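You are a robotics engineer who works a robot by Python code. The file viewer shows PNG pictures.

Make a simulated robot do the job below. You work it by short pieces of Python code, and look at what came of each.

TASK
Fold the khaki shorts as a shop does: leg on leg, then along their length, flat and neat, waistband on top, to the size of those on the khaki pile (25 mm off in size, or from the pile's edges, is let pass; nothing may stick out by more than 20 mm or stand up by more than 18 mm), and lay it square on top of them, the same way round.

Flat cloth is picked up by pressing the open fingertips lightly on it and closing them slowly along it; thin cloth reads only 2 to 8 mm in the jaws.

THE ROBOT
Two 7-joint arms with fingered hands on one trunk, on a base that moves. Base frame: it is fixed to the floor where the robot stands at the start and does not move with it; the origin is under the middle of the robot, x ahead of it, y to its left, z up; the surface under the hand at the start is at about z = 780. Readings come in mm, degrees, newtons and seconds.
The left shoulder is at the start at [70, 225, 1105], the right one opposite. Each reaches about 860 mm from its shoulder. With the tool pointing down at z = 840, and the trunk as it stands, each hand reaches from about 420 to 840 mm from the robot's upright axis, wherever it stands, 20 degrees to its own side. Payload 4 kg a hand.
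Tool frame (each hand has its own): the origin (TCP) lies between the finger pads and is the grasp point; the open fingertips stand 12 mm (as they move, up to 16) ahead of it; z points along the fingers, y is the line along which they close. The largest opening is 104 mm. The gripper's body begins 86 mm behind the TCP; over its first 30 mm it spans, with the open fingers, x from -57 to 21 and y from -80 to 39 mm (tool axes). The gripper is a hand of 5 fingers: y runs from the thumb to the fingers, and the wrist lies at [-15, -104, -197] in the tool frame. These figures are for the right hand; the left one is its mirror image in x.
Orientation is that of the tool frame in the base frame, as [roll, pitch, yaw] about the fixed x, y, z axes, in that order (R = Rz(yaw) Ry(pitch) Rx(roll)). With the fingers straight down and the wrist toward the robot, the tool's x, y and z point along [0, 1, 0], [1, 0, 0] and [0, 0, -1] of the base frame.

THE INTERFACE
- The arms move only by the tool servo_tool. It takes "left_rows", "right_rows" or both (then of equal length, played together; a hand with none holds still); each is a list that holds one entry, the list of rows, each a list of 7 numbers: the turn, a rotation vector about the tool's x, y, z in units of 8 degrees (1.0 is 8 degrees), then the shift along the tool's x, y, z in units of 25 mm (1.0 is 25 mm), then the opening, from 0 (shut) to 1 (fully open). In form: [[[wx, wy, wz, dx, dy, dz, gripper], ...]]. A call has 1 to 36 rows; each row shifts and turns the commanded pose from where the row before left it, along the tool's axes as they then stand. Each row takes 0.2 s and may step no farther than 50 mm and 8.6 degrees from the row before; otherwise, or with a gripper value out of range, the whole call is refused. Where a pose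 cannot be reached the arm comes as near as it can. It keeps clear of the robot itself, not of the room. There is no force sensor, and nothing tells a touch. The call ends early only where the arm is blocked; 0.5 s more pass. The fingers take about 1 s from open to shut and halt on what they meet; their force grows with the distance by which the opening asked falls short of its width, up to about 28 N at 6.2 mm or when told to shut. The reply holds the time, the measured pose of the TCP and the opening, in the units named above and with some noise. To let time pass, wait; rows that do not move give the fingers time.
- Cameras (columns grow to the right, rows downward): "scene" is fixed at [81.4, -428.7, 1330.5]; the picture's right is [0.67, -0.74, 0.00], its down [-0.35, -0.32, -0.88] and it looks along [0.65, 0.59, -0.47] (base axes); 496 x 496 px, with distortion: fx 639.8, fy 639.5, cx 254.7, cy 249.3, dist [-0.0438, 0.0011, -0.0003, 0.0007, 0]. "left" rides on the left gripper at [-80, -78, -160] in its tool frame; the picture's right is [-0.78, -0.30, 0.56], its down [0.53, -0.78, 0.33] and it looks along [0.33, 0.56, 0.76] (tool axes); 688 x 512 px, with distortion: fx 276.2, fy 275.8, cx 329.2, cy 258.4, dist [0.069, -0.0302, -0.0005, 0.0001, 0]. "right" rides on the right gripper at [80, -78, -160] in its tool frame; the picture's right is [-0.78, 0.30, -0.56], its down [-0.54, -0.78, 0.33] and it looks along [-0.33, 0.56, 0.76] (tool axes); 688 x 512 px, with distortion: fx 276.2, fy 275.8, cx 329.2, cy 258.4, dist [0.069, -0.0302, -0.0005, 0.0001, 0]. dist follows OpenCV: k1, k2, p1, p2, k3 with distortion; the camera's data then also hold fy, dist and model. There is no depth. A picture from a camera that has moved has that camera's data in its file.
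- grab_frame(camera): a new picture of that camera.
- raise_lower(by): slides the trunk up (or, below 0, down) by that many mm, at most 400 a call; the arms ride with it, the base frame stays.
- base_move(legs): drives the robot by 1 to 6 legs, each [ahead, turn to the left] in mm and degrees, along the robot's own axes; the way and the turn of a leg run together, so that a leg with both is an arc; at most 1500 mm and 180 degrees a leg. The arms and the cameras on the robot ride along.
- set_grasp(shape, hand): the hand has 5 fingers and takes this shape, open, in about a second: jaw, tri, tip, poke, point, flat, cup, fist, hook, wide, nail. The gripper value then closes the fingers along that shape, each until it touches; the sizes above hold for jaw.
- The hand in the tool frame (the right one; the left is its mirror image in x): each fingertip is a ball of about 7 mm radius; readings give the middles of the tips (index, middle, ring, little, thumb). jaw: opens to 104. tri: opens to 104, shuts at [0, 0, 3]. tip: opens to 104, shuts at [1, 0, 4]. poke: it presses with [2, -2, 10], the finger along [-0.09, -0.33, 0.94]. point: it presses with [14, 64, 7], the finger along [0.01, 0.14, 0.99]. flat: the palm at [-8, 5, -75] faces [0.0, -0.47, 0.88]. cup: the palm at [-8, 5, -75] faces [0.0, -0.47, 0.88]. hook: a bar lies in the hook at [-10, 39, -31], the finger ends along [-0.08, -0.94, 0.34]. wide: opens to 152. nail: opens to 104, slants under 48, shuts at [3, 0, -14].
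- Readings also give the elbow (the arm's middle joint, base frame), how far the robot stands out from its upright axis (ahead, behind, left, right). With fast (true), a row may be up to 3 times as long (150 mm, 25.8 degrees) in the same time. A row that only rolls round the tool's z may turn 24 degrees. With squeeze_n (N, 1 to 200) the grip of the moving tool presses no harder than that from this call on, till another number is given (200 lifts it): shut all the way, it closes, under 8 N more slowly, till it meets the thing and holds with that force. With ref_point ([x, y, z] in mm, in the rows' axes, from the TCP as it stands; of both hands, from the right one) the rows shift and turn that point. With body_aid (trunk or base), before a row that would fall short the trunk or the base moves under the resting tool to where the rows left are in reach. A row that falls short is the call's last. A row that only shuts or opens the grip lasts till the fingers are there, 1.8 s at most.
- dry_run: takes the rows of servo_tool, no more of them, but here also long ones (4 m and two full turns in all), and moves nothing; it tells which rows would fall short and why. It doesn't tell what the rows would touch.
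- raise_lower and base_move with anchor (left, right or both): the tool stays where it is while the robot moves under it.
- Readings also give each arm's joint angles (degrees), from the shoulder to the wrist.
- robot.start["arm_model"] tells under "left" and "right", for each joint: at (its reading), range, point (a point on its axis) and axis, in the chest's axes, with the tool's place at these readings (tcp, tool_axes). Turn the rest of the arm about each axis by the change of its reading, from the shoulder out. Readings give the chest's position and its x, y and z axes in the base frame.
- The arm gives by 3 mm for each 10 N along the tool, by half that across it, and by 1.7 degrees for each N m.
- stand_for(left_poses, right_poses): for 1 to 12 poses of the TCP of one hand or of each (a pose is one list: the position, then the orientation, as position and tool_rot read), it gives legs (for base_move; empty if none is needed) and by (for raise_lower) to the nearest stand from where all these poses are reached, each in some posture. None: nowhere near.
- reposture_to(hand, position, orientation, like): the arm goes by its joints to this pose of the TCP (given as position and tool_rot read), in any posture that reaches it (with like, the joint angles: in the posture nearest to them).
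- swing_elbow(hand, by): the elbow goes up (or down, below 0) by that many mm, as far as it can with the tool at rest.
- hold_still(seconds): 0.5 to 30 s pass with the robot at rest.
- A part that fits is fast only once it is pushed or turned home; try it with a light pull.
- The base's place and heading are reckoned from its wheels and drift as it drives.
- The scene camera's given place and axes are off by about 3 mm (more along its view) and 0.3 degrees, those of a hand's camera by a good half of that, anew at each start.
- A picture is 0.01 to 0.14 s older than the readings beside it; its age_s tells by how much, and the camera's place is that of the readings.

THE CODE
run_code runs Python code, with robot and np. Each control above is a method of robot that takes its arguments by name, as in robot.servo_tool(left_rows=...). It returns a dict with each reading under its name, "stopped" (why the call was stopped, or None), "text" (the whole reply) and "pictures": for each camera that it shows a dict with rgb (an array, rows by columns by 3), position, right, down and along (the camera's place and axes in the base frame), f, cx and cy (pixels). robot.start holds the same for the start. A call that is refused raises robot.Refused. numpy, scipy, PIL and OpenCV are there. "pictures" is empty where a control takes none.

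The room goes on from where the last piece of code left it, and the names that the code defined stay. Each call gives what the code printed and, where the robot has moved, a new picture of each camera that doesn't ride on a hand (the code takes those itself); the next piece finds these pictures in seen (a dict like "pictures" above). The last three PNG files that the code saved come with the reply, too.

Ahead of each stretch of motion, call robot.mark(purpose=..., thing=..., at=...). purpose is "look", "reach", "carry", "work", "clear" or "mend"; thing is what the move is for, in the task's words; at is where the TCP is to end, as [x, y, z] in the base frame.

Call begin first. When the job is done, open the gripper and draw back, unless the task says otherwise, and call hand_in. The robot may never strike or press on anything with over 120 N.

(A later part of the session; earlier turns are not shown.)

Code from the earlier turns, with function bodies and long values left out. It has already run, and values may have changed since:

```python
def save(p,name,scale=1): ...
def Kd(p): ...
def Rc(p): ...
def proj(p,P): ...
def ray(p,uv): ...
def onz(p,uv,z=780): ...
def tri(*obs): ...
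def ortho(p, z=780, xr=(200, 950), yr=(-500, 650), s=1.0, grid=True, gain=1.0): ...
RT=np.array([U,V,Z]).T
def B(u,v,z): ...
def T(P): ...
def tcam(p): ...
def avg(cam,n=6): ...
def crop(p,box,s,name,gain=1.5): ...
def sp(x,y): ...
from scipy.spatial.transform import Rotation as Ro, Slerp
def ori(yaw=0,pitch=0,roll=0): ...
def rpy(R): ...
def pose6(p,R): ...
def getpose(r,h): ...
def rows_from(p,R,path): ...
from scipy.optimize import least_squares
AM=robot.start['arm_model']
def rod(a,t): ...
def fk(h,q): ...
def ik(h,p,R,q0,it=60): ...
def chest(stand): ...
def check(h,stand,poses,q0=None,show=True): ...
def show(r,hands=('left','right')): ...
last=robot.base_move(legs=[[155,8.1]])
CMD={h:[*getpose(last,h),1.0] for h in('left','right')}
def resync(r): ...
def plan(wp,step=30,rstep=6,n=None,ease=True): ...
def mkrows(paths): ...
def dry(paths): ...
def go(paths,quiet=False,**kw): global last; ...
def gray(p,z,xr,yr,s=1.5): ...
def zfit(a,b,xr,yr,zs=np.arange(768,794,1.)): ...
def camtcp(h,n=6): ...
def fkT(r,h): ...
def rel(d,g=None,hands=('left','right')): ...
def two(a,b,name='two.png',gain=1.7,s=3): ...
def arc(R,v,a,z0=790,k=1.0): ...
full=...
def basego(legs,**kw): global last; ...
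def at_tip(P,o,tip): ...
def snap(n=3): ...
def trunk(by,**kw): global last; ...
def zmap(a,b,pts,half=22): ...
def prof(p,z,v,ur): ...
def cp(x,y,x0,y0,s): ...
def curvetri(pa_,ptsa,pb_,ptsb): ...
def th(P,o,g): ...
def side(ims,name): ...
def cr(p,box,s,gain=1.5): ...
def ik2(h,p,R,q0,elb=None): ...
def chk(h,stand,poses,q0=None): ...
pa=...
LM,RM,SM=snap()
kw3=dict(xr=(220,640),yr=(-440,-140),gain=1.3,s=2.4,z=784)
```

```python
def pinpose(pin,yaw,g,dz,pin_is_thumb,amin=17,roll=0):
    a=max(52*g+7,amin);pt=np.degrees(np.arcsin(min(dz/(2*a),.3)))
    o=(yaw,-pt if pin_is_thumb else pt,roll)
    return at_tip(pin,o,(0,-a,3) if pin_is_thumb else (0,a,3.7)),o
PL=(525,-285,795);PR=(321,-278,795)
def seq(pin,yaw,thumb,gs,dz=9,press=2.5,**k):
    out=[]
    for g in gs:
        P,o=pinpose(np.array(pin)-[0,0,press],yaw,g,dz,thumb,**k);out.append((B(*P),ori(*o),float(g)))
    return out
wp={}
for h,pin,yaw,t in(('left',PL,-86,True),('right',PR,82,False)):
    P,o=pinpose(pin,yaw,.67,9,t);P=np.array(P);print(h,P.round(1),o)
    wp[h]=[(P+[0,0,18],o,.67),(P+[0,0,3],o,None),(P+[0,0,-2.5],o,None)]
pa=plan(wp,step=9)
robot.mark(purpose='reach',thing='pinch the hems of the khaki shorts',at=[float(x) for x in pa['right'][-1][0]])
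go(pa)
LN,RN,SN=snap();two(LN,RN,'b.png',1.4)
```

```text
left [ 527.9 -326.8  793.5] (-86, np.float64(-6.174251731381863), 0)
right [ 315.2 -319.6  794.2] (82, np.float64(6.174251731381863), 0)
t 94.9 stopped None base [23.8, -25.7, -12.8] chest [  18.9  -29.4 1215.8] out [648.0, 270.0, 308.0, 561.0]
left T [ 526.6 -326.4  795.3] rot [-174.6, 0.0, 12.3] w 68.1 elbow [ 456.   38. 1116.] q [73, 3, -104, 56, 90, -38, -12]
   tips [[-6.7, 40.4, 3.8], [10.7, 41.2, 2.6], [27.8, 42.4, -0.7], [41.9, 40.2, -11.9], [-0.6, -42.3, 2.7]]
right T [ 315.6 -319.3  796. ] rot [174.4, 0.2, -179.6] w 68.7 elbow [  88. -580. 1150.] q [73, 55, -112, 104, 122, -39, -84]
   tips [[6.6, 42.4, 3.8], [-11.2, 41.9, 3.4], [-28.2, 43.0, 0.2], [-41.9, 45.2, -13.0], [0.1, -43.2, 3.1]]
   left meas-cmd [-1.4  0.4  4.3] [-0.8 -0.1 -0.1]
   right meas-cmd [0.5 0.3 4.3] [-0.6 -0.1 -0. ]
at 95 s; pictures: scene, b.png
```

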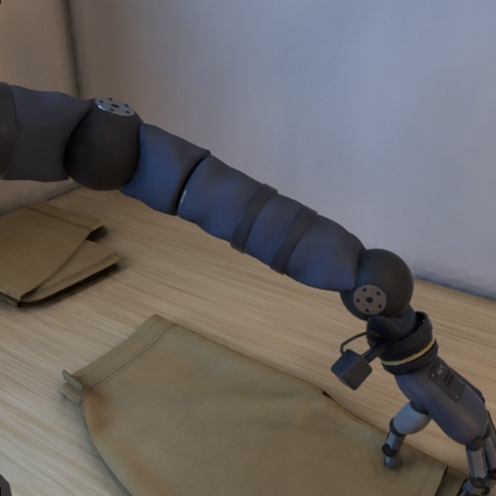

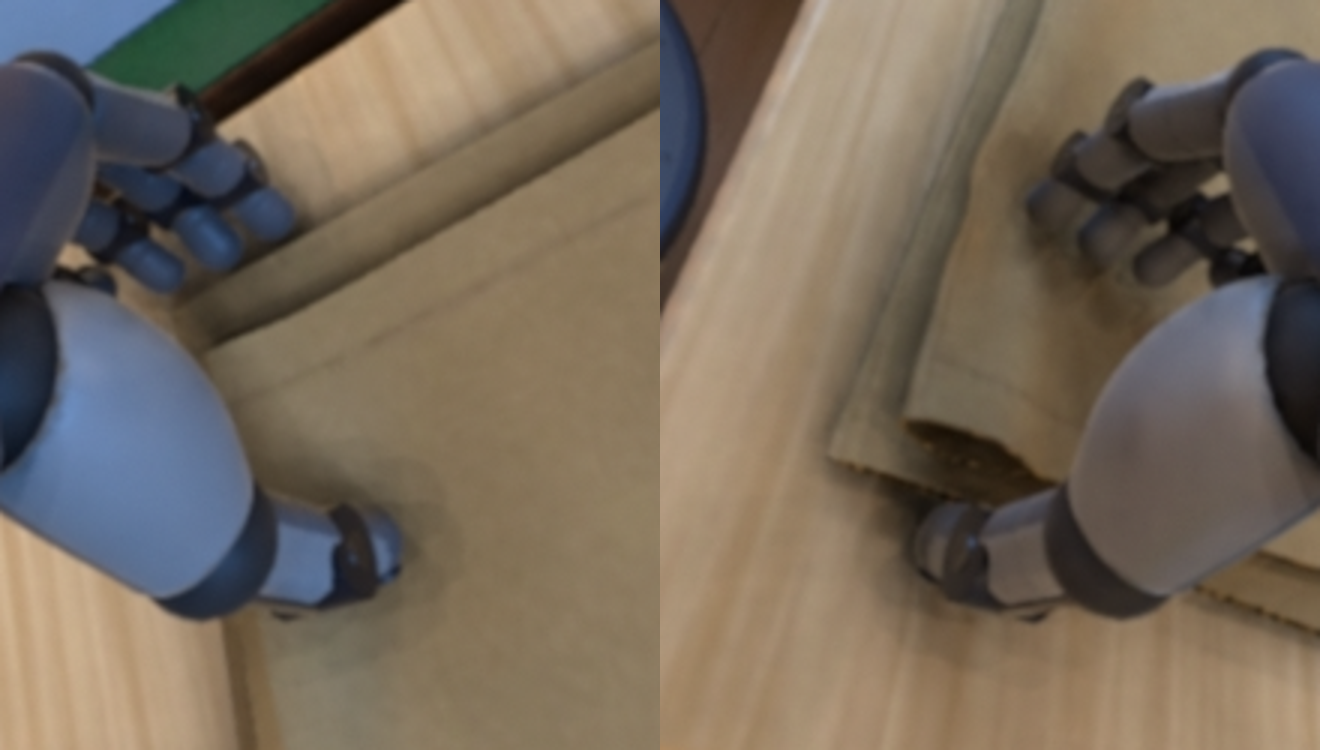

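```python
gs=[.67,.64,.6,.56,.52,.48,.44,.40,.36,.32,.28,.24,.2,.14,.07,0,0]
pa={'left':seq(PL,-86,True,gs,dz=12,press=1.5),'right':seq(PR,82,False,gs,dz=12,press=1.5)}
pa1={h:v[:8] for h,v in pa.items()};pa2={h:v[8:] for h,v in pa.items()}
r=dry(pa)
if 'fall short' not in r['text']:
    go(pa1,squeeze_n=20)
    LN,RN,SN=snap();two(LN,RN,'b.png',1.4)
```

```text
every row is in reach
t 97.0 stopped None base [23.8, -25.7, -12.8] chest [  19.   -29.8 1215.6] out [647.0, 270.0, 308.0, 559.0]
left T [ 526.  -315.3  795.6] rot [-168.7, -0.2, 12.0] w 41.1 elbow [ 460.   28. 1122.] q [74, 1, -105, 55, 90, -44, -11]
   tips [[-6.3, 24.7, 3.5], [11.2, 28.1, 3.8], [27.2, 28.6, 0.3], [42.7, 29.6, -11.7], [0.6, -28.8, 2.4]]
right T [ 316.6 -305.5  792.2] rot [167.9, -0.1, -179.6] w 30.2 elbow [  82. -574. 1132.] q [67, 55, -106, 100, 130, -41, -93]
   tips [[5.8, 20.2, 3.4], [-11.3, 23.2, 1.1], [-26.7, 24.2, 0.1], [-43.8, 24.9, -11.8], [0.7, -5.5, -2.3]]
   left meas-cmd [-1.  -2.6  5.2] [-1.1 -0.3 -0.4]
   right meas-cmd [-0.5  0.1  1.1] [-0.3  0.1  0. ]
at 97 s; pictures: scene, b.png
```

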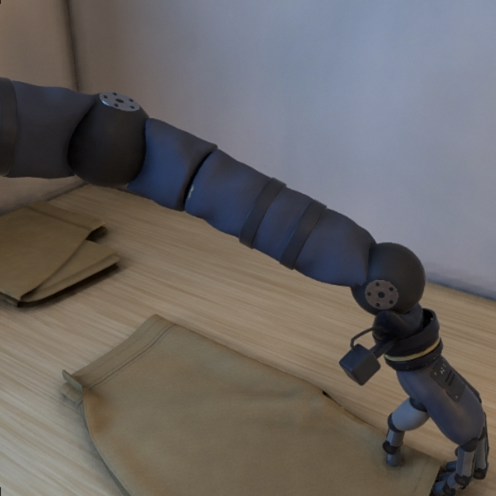

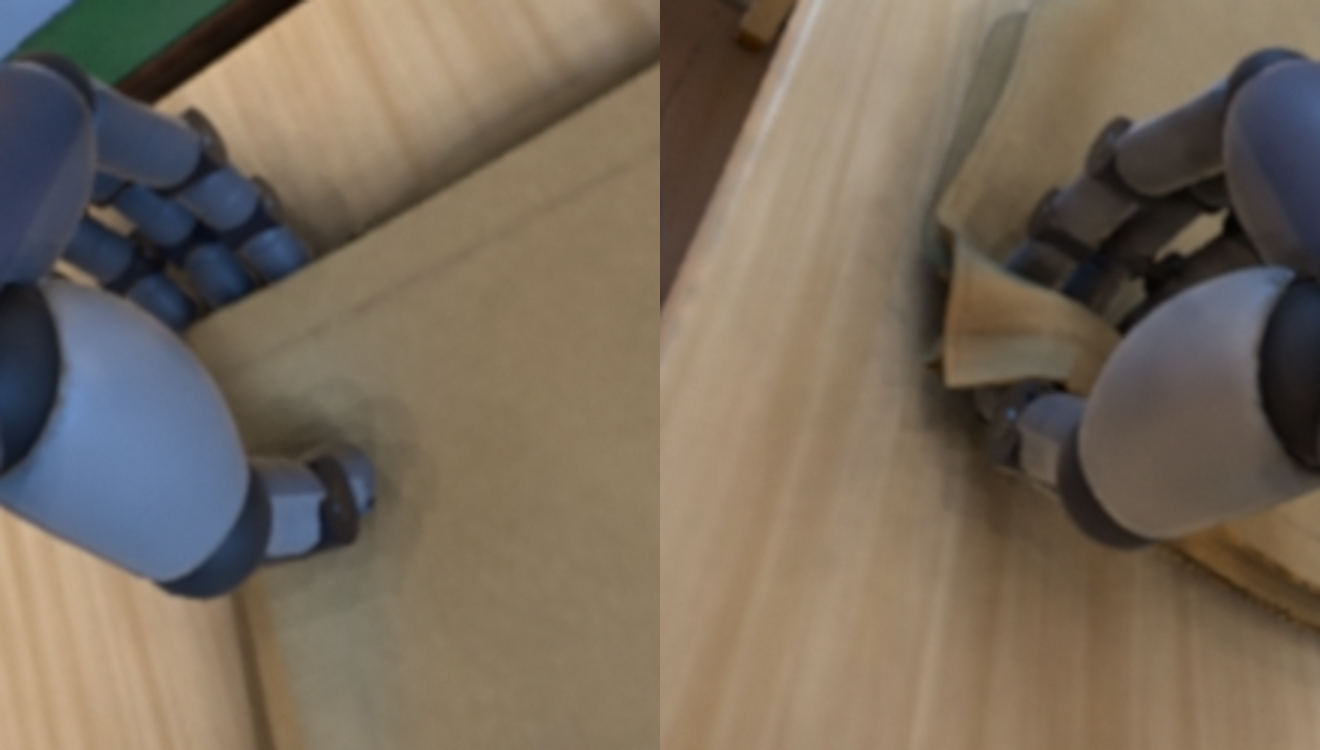

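```python
pa2['right']=[(pa1['right'][-1][0]+(q[0]-pa1['right'][-1][0])*.4,pa1['right'][-1][1],q[2]) for q in pa2['right']]
go(pa2)
LN,RN,SN=snap();two(LN,RN,'b.png',1.4);full(LN,RN)
```

```text
t 100.1 stopped None base [23.8, -25.7, -12.8] chest [  21.   -27.1 1215.2] out [646.0, 270.0, 308.0, 559.0]
left T [ 525.6 -302.1  792.6] rot [-162.8, -0.2, 12.3] w 9.0 elbow [ 457.   18. 1126.] q [75, -1, -106, 52, 91, -49, -11]
   tips [[-6.6, 11.4, 3.1], [10.8, 11.1, 3.4], [27.1, 6.6, 1.1], [42.2, 8.5, -12.2], [-2.5, -5.4, -0.1]]
right T [ 317.8 -301.1  794.8] rot [167.6, -0.1, -179.4] w 13.0 elbow [  82. -574. 1132.] q [67, 55, -106, 101, 130, -41, -92]
   tips [[5.6, 13.8, 4.7], [-11.1, 14.3, 3.1], [-28.2, 12.9, 1.4], [-42.2, 11.4, -12.7], [1.3, -3.5, 0.6]]
   left meas-cmd [-0.6 -0.   1.3] [-0.2 -0.2 -0.1]
   right meas-cmd [0.1 0.4 3.4] [-0.   0.1  0.2]
at 100 s; pictures: scene, b.png, full.png
```

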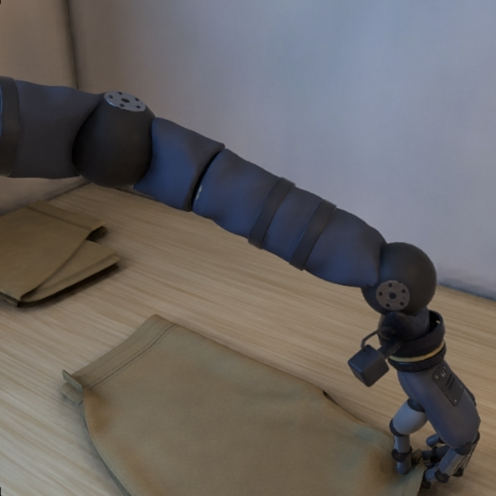

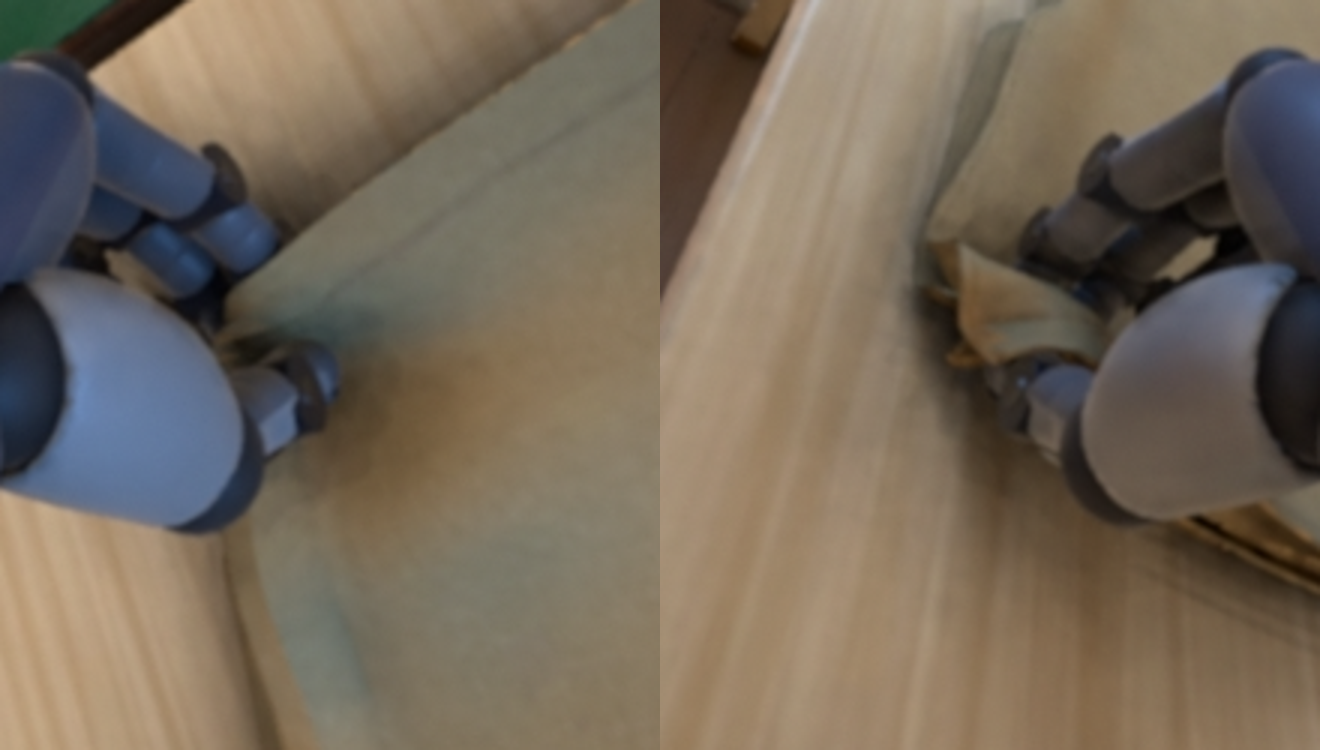

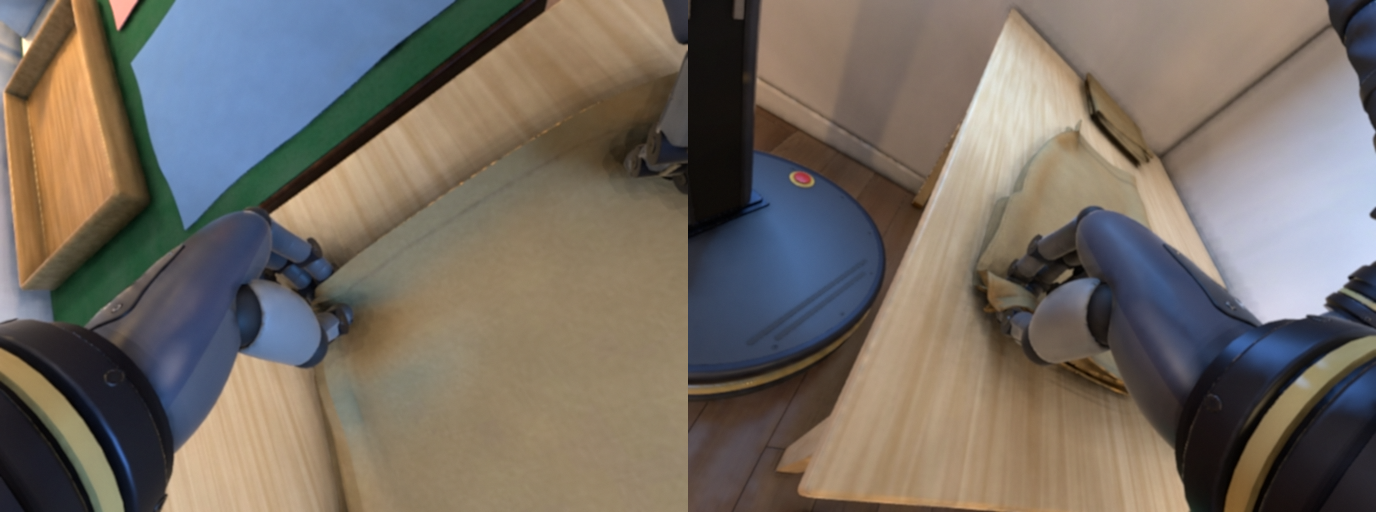

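```python
pa=plan({'left':[((526,-292,822),(-86,-15,0),None),((526,-258,862),(-86,-10,0),None)],'right':[((318,-291,822),(82,11,0),None),((318,-258,862),(82,8,0),None)]},step=14)
r=dry(pa)
if 'fall short' not in r['text']:
    robot.mark(purpose='work',thing='fold the khaki shorts along their length',at=[float(x) for x in B(318,13,812)])
    go(pa)
    LO,RO,SO=snap();two(LO,RO,'b.png',1.4);full(LO,RO)
```

```text
every row is in reach
t 102.3 stopped None base [23.8, -25.7, -12.8] chest [  21.3  -28.6 1216.7] out [625.0, 270.0, 370.0, 553.0]
left T [ 525.8 -255.1  863. ] rot [-169.8, -0.2, 12.2] w 4.7 elbow [ 492.  107. 1167.] q [82, 16, -104, 78, 86, -46, -1]
   tips [[-6.6, 9.7, 4.1], [11.7, 8.8, 2.8], [28.1, 4.5, -0.2], [42.1, 6.2, -11.9], [-3.3, -4.6, 1.3]]
right T [ 318.2 -259.1  862.9] rot [172.4, -0.2, -179.6] w 8.3 elbow [ 105. -572. 1180.] q [83, 53, -114, 115, 118, -36, -67]
   tips [[5.2, 12.5, 3.5], [-11.5, 13.0, 4.4], [-27.3, 7.7, 0.9], [-43.3, 9.3, -11.6], [1.8, -5.2, 0.9]]
   left meas-cmd [-0.2  2.9  1. ] [ 0.2 -0.2 -0.2]
   right meas-cmd [ 0.2 -1.1  0.9] [-0.4  0.3  0. ]
at 103 s; pictures: scene, b.png, full.png
```

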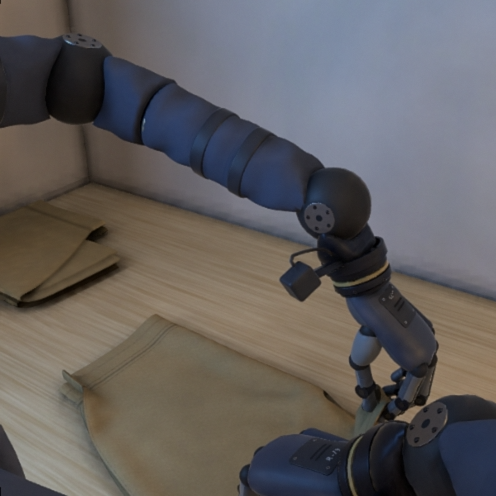

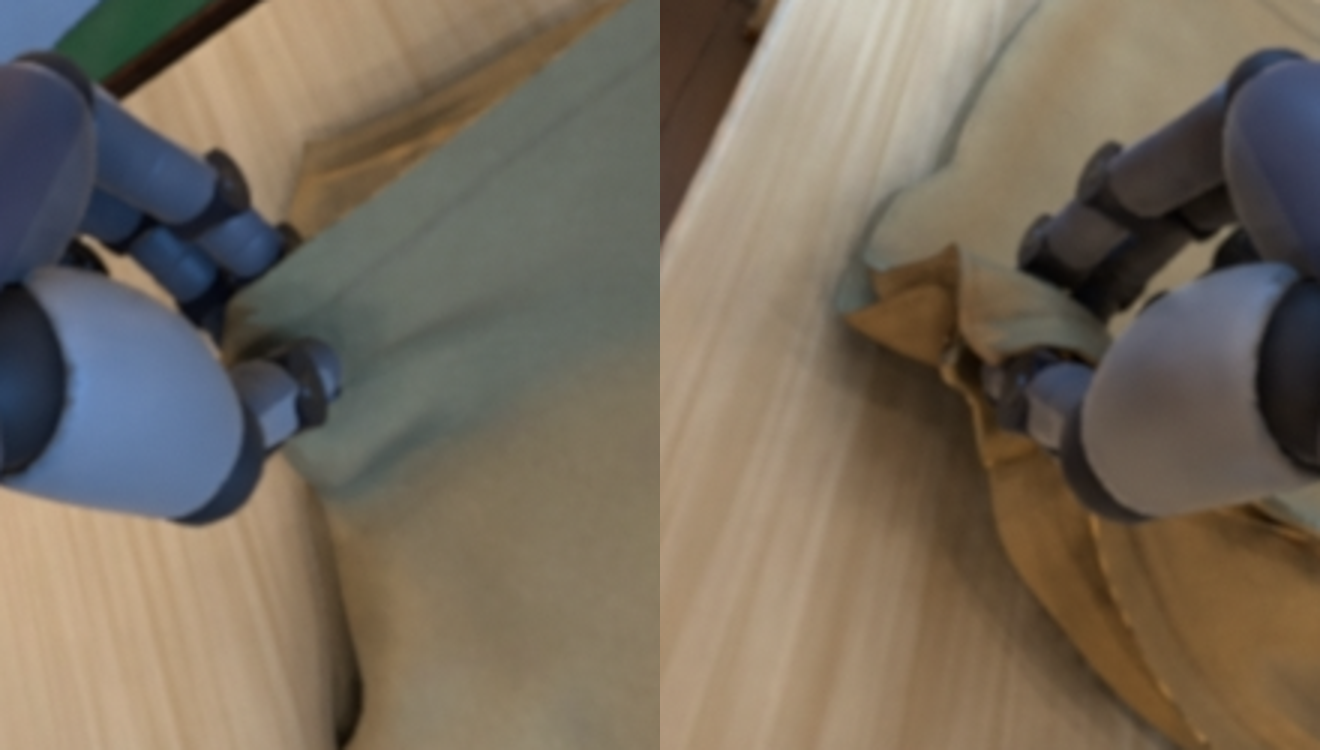

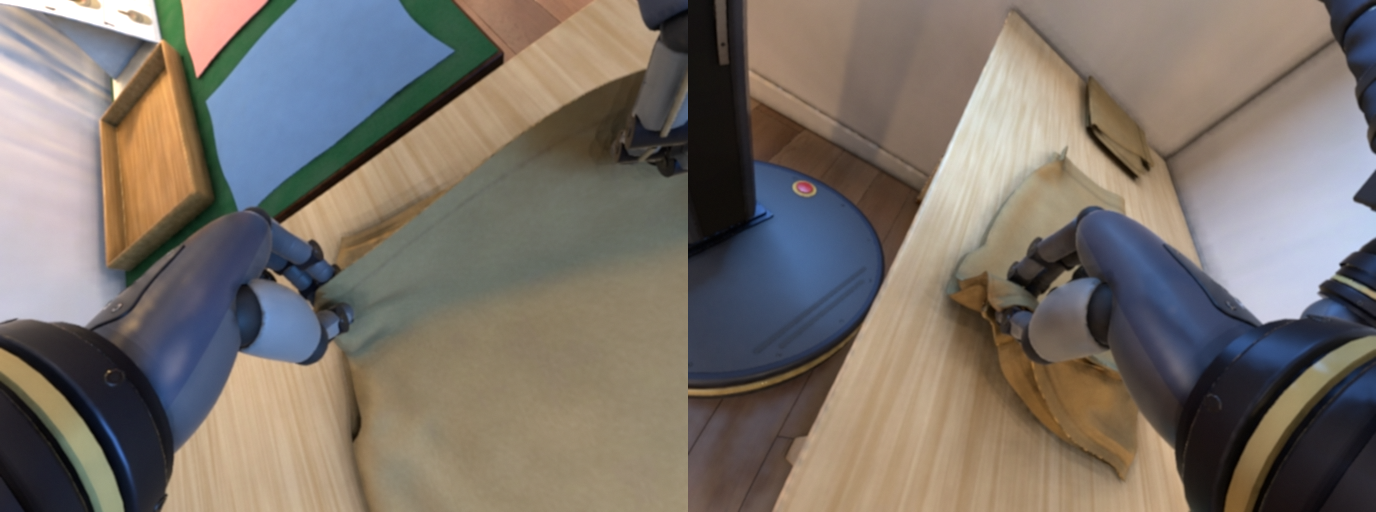

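```python
crop(RO,(220,230,480,500),4,'a.png',1.5)
crop(LO,(280,150,500,460),4,'b.png',1.5)
print('lower inner corner',tri((tcam(RO),(433,478)),(tcam(LO),(341,237))))
```

```text
lower inner corner (array([ 524.7, -339.3,  784.9]), [3.3, 3.3])
at 103 s; pictures: a.png, b.png
```

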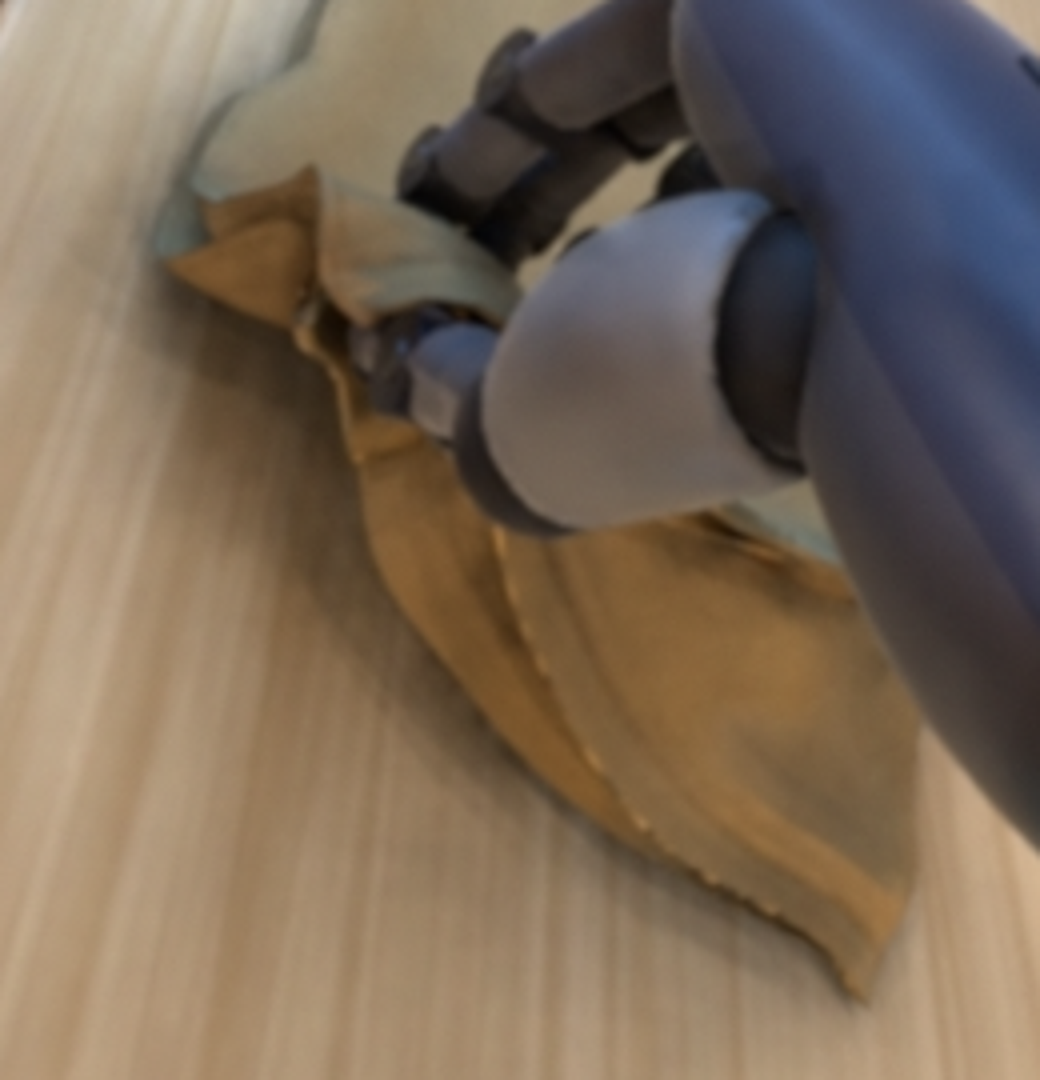

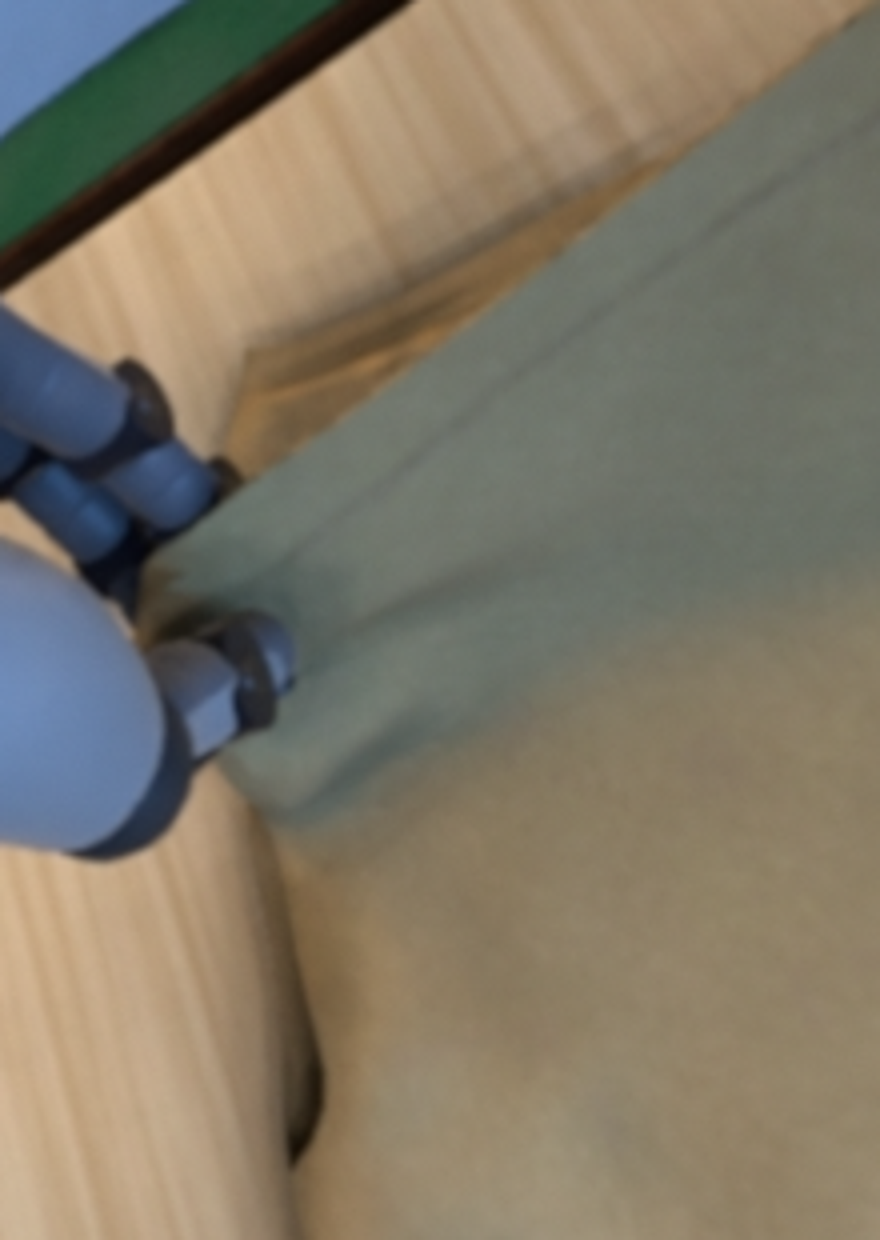

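```python
pa=plan({'left':[((526,-205,900),(-86,-3,0),None),((526,-140,922),(-86,5,0),None),((526,-85,895),(-86,13,0),None),((526,-35,850),(-86,20,0),None),((526,0,824),(-86,25,0),None),((526,16,818),(-86,27,0),None)],
         'right':[((318,-205,900),(82,3,0),None),((318,-140,918),(80,-3,0),None),((318,-88,892),(80,-10,0),None),((318,-40,850),(80,-17,0),None),((318,-6,826),(80,-22,0),None),((318,10,821),(80,-24,0),None)]},step=20)
r=dry(pa)
if 'fall short' not in r['text']:
    go(pa)
    LP,RP,SP=snap();full(LP,RP);save(SP,'S.png',2)
```

```text
every row is in reach
t 107.0 stopped None base [23.8, -25.7, -12.8] chest [  21.3  -28.3 1216.6] out [510.0, 270.0, 595.0, 308.0]
left T [526.6  18.  817.7] rot [152.9, -0.1, 12.4] w 4.5 elbow [ 344.  402. 1096.] q [29, 67, -63, 97, 148, -30, -100]
   tips [[-6.9, 10.7, 3.9], [11.7, 8.8, 2.8], [28.1, 4.5, -0.2], [42.8, 5.7, -11.8], [-2.9, -3.8, 1.2]]
right T [315.6  10.4 821. ] rot [-155.9, 0.1, 178.5] w 5.1 elbow [ 320. -305. 1125.] q [75, -10, -110, 99, 69, -63, 13]
   tips [[5.1, 12.3, 3.7], [-10.0, 11.0, 3.8], [-26.7, 7.9, 1.0], [-42.9, 7.6, -12.2], [0.9, -6.5, 1.4]]
   left meas-cmd [ 0.6  2.  -0.3] [-0.1 -0.1 -0. ]
   right meas-cmd [-2.4  0.4  0. ] [-0.1 -0.1  0.1]
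at 107 s; pictures: scene, full.png, S.png
```

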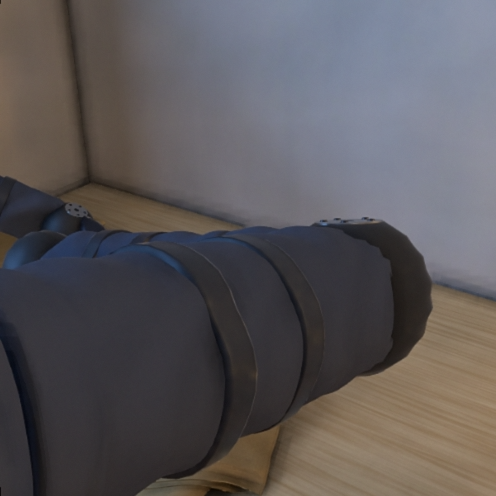

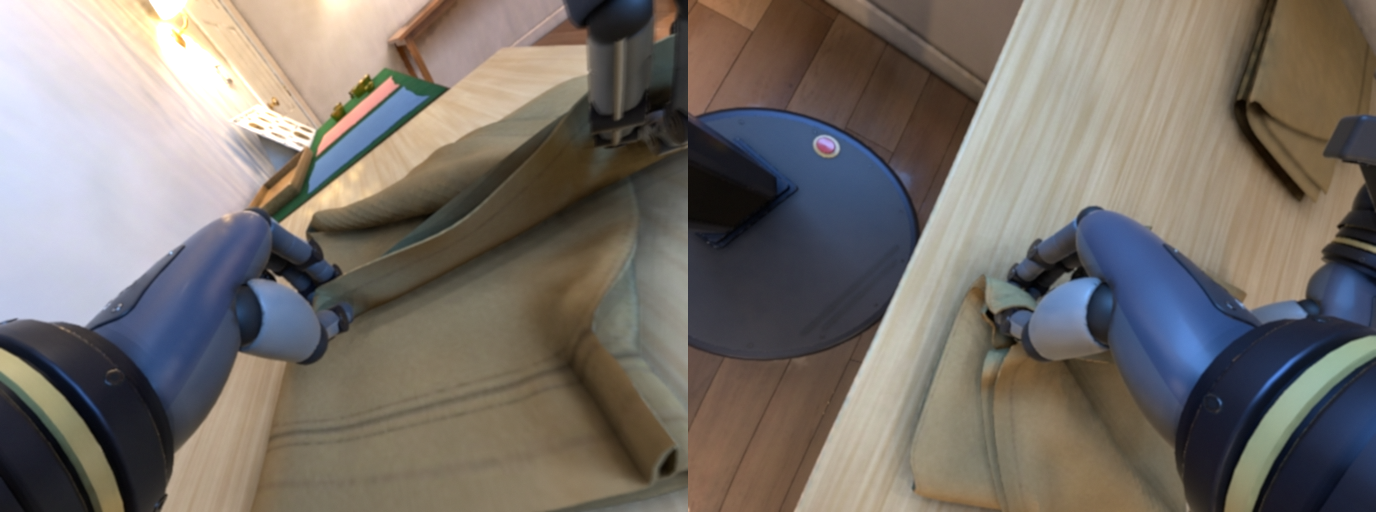

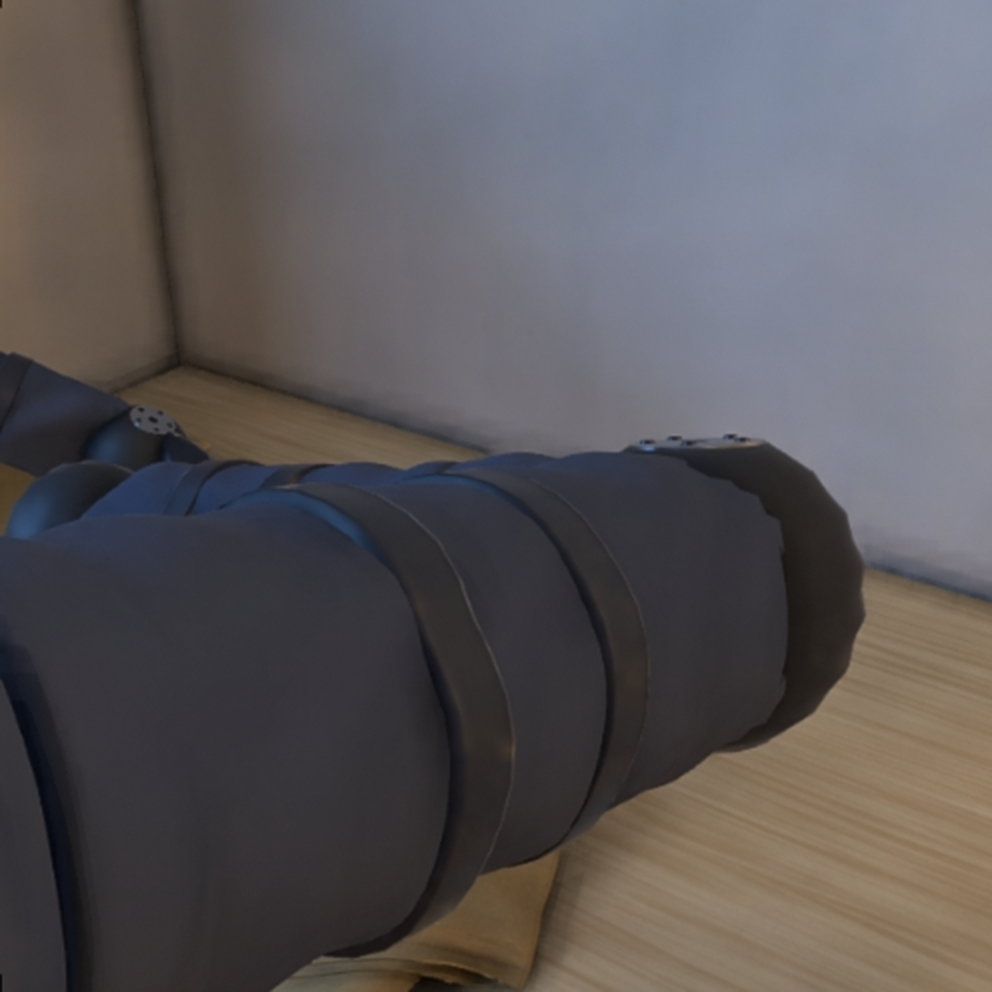

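```python
pa=plan({'left':[((526,24,822),(-86,22,0),.3),((526,48,822),(-86,10,0),.45),((526,88,822),(-86,0,0),.45),((530,80,870),(-86,0,0),.45),((530,-30,925),(-90,0,0),.45)]},step=20,rstep=6)
r=dry(pa)
if 'fall short' not in r['text']:
    robot.mark(purpose='mend',thing='loose inner corner of the lower leg of the khaki shorts',at=[float(x) for x in pa['left'][-1][0]])
    go(pa)
    LQ,RQ,SQ=snap();full(LQ,RQ)
    kw4=dict(xr=(220,640),yr=(-300,160),gain=1.3,s=1.7,z=800)
    side([ortho(tcam(LQ),**kw4),ortho(tcam(RQ),**kw4)],'o.png')
```

```text
every row is in reach
t 111.2 stopped None base [23.8, -25.7, -12.8] chest [  21.5  -28.9 1216.5] out [543.0, 270.0, 577.0, 308.0]
left T [529.8 -28.8 925.5] rot [-179.7, -0.2, 8.5] w 46.0 elbow [ 422.  358. 1155.] q [68, 62, -80, 111, 92, -51, -26]
   tips [[-5.0, 30.8, 4.8], [10.9, 31.3, 2.7], [27.6, 31.9, 0.1], [42.7, 33.1, -12.1], [-0.4, -30.9, 3.2]]
   left meas-cmd [-0.2  1.2  0.5] [ 0.3 -0.2  0.1]
at 111 s; pictures: scene, full.png, o.png
```

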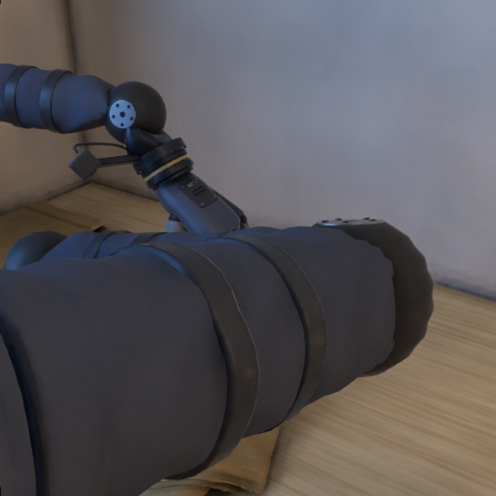

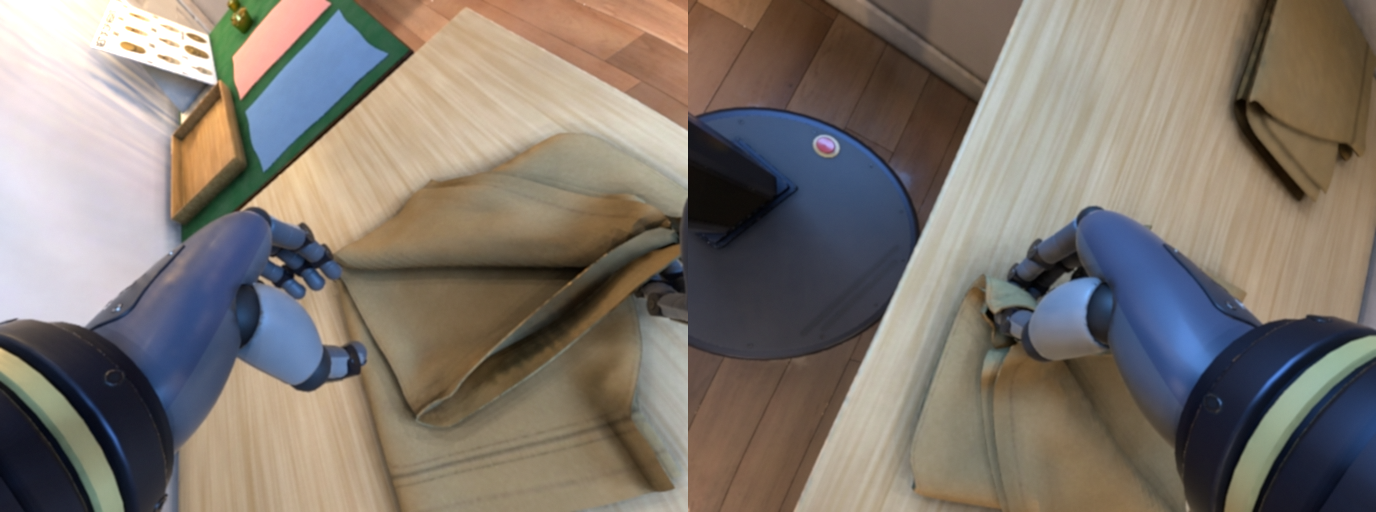

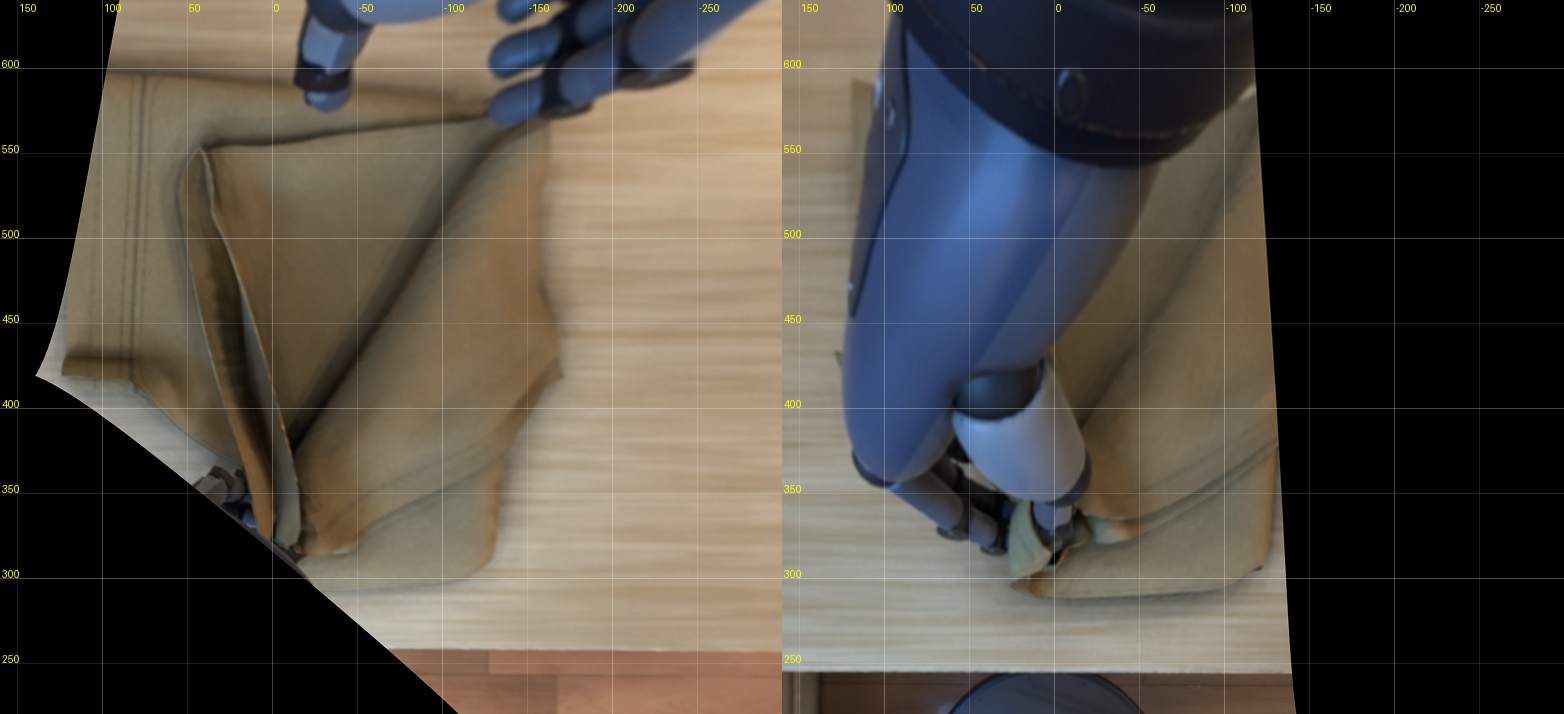

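```python
pa=plan({'left':[((490,-100,905),(-115,0,0),.5),((452,-135,870),(-136,0,0),.55)]},step=22,rstep=6)
r=dry(pa)
if 'fall short' not in r['text']:
    go(pa)
    LR,RR,SR=snap();full(LR,RR);save(LR,'L.png',1.8)
    kw4=dict(xr=(260,640),yr=(-280,60),gain=1.3,s=2.2,z=795)
    side([ortho(tcam(LR),**kw4),ortho(tcam(LQ),**kw4)],'o.png');print(T(LR['position']),T(LQ['position']))
```

```text
every row is in reach
t 113.6 stopped None base [23.8, -25.7, -12.8] chest [  21.4  -28.8 1216.8] out [557.0, 270.0, 473.0, 308.0]
left T [ 451.2 -134.3  869.7] rot [-179.8, 0.0, -37.6] w 55.8 elbow [ 468.  230. 1104.] q [66, 36, -83, 96, 102, -65, -64]
   tips [[-5.9, 35.0, 3.5], [11.1, 34.4, 4.1], [28.3, 35.3, 0.1], [42.7, 37.7, -12.1], [0.4, -35.9, 2.5]]
   left meas-cmd [-0.8  0.7 -0.3] [ 0.1 -0.1  0. ]
[ 452.21965221  -22.80627449 1028.4       ] [ 449.43550996   46.64549692 1085.9       ]
at 114 s; pictures: scene, full.png, L.png, o.png
```

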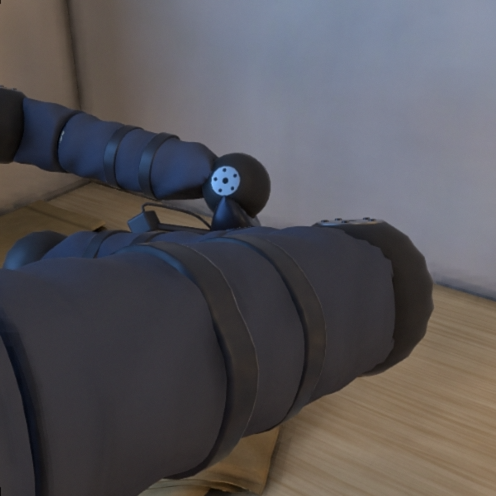

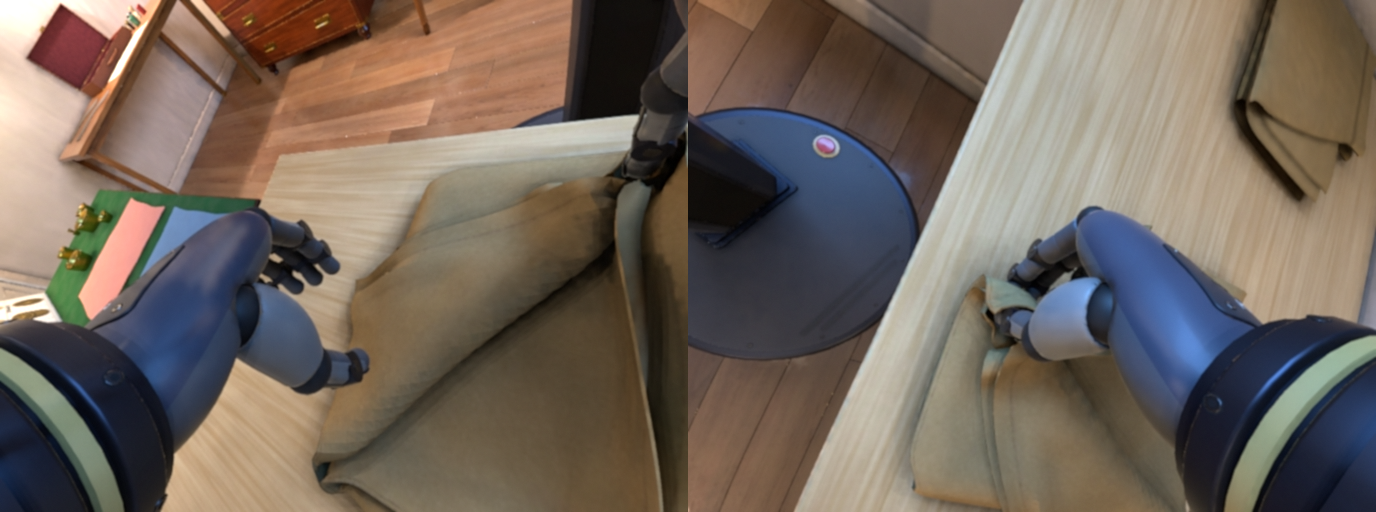

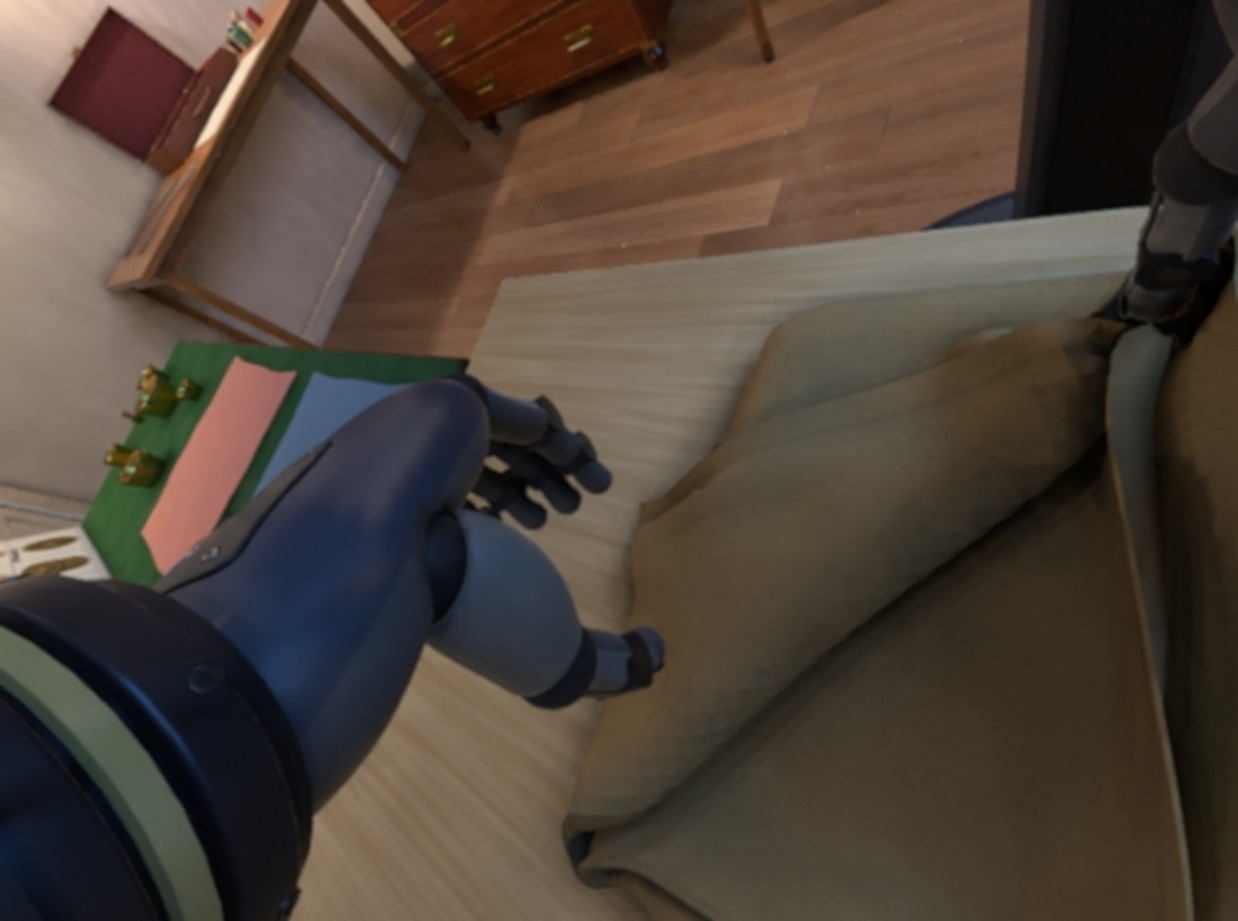

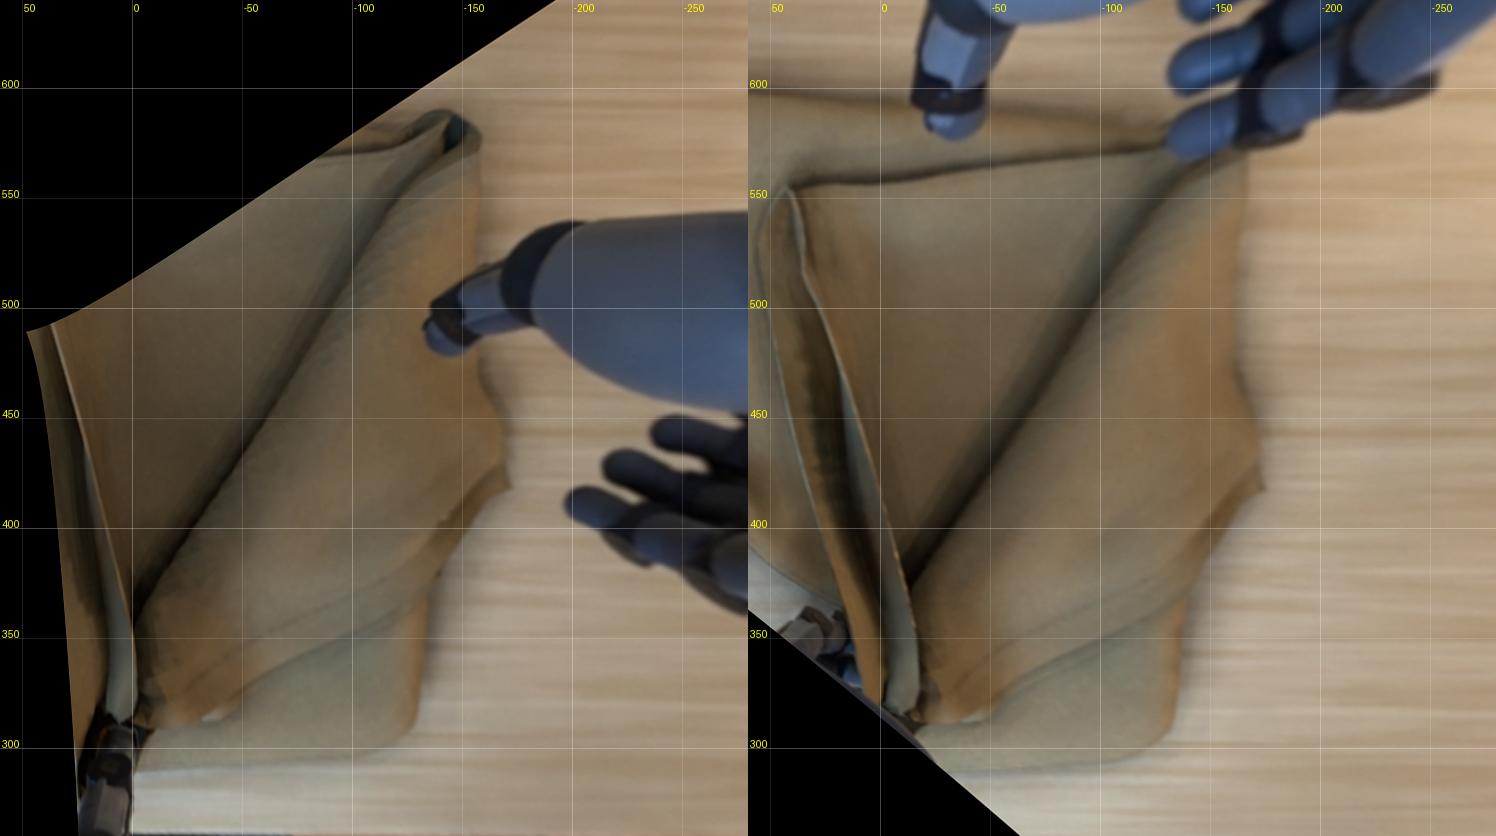

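```python
a,b,c=tcam(LR),tcam(LQ),tcam(RQ)
print('corner',tri((a,proj(a,(418,-172.5,795))[0]),(b,proj(b,(417.5,-175.5,795))[0])))
print('corner w scene',tri((a,proj(a,(418,-172.5,795))[0]),(b,proj(b,(417.5,-175.5,795))[0]),(tcam(SP),(524/2,987/2))))
crop(SR,(120,400,320,496),6,'a.png',1.8)
for u,v in[(405,-140),(370,-100),(430,-160),(480,-155),(450,-60),(330,-125),(520,-110)]:
    print((u,v),zfit(LR,LQ,(u-18,u+18),(v-18,v+18),np.arange(778,850,1.)))
ortho(tcam(SR),z=800,xr=(330,600),yr=(-240,-60),s=3,gain=1.8).save('o.png')
```

```text
corner (array([ 420.2, -160.5,  814.2]), [0.6, 0.6])
corner w scene (array([ 415.6, -182.4,  782.3]), [1.5, 2.3, 1.2])
(405, -140) (np.float64(832.0), np.float64(0.83))
(370, -100) (np.float64(826.0), np.float64(0.62))
(430, -160) (np.float64(819.0), np.float64(0.86))
(480, -155) (np.float64(824.0), np.float64(0.24))
(450, -60) (np.float64(819.0), np.float64(0.94))
(330, -125) (np.float64(837.0), np.float64(0.72))
(520, -110) (np.float64(828.0), np.float64(0.92))
at 114 s; pictures: a.png, o.png
```

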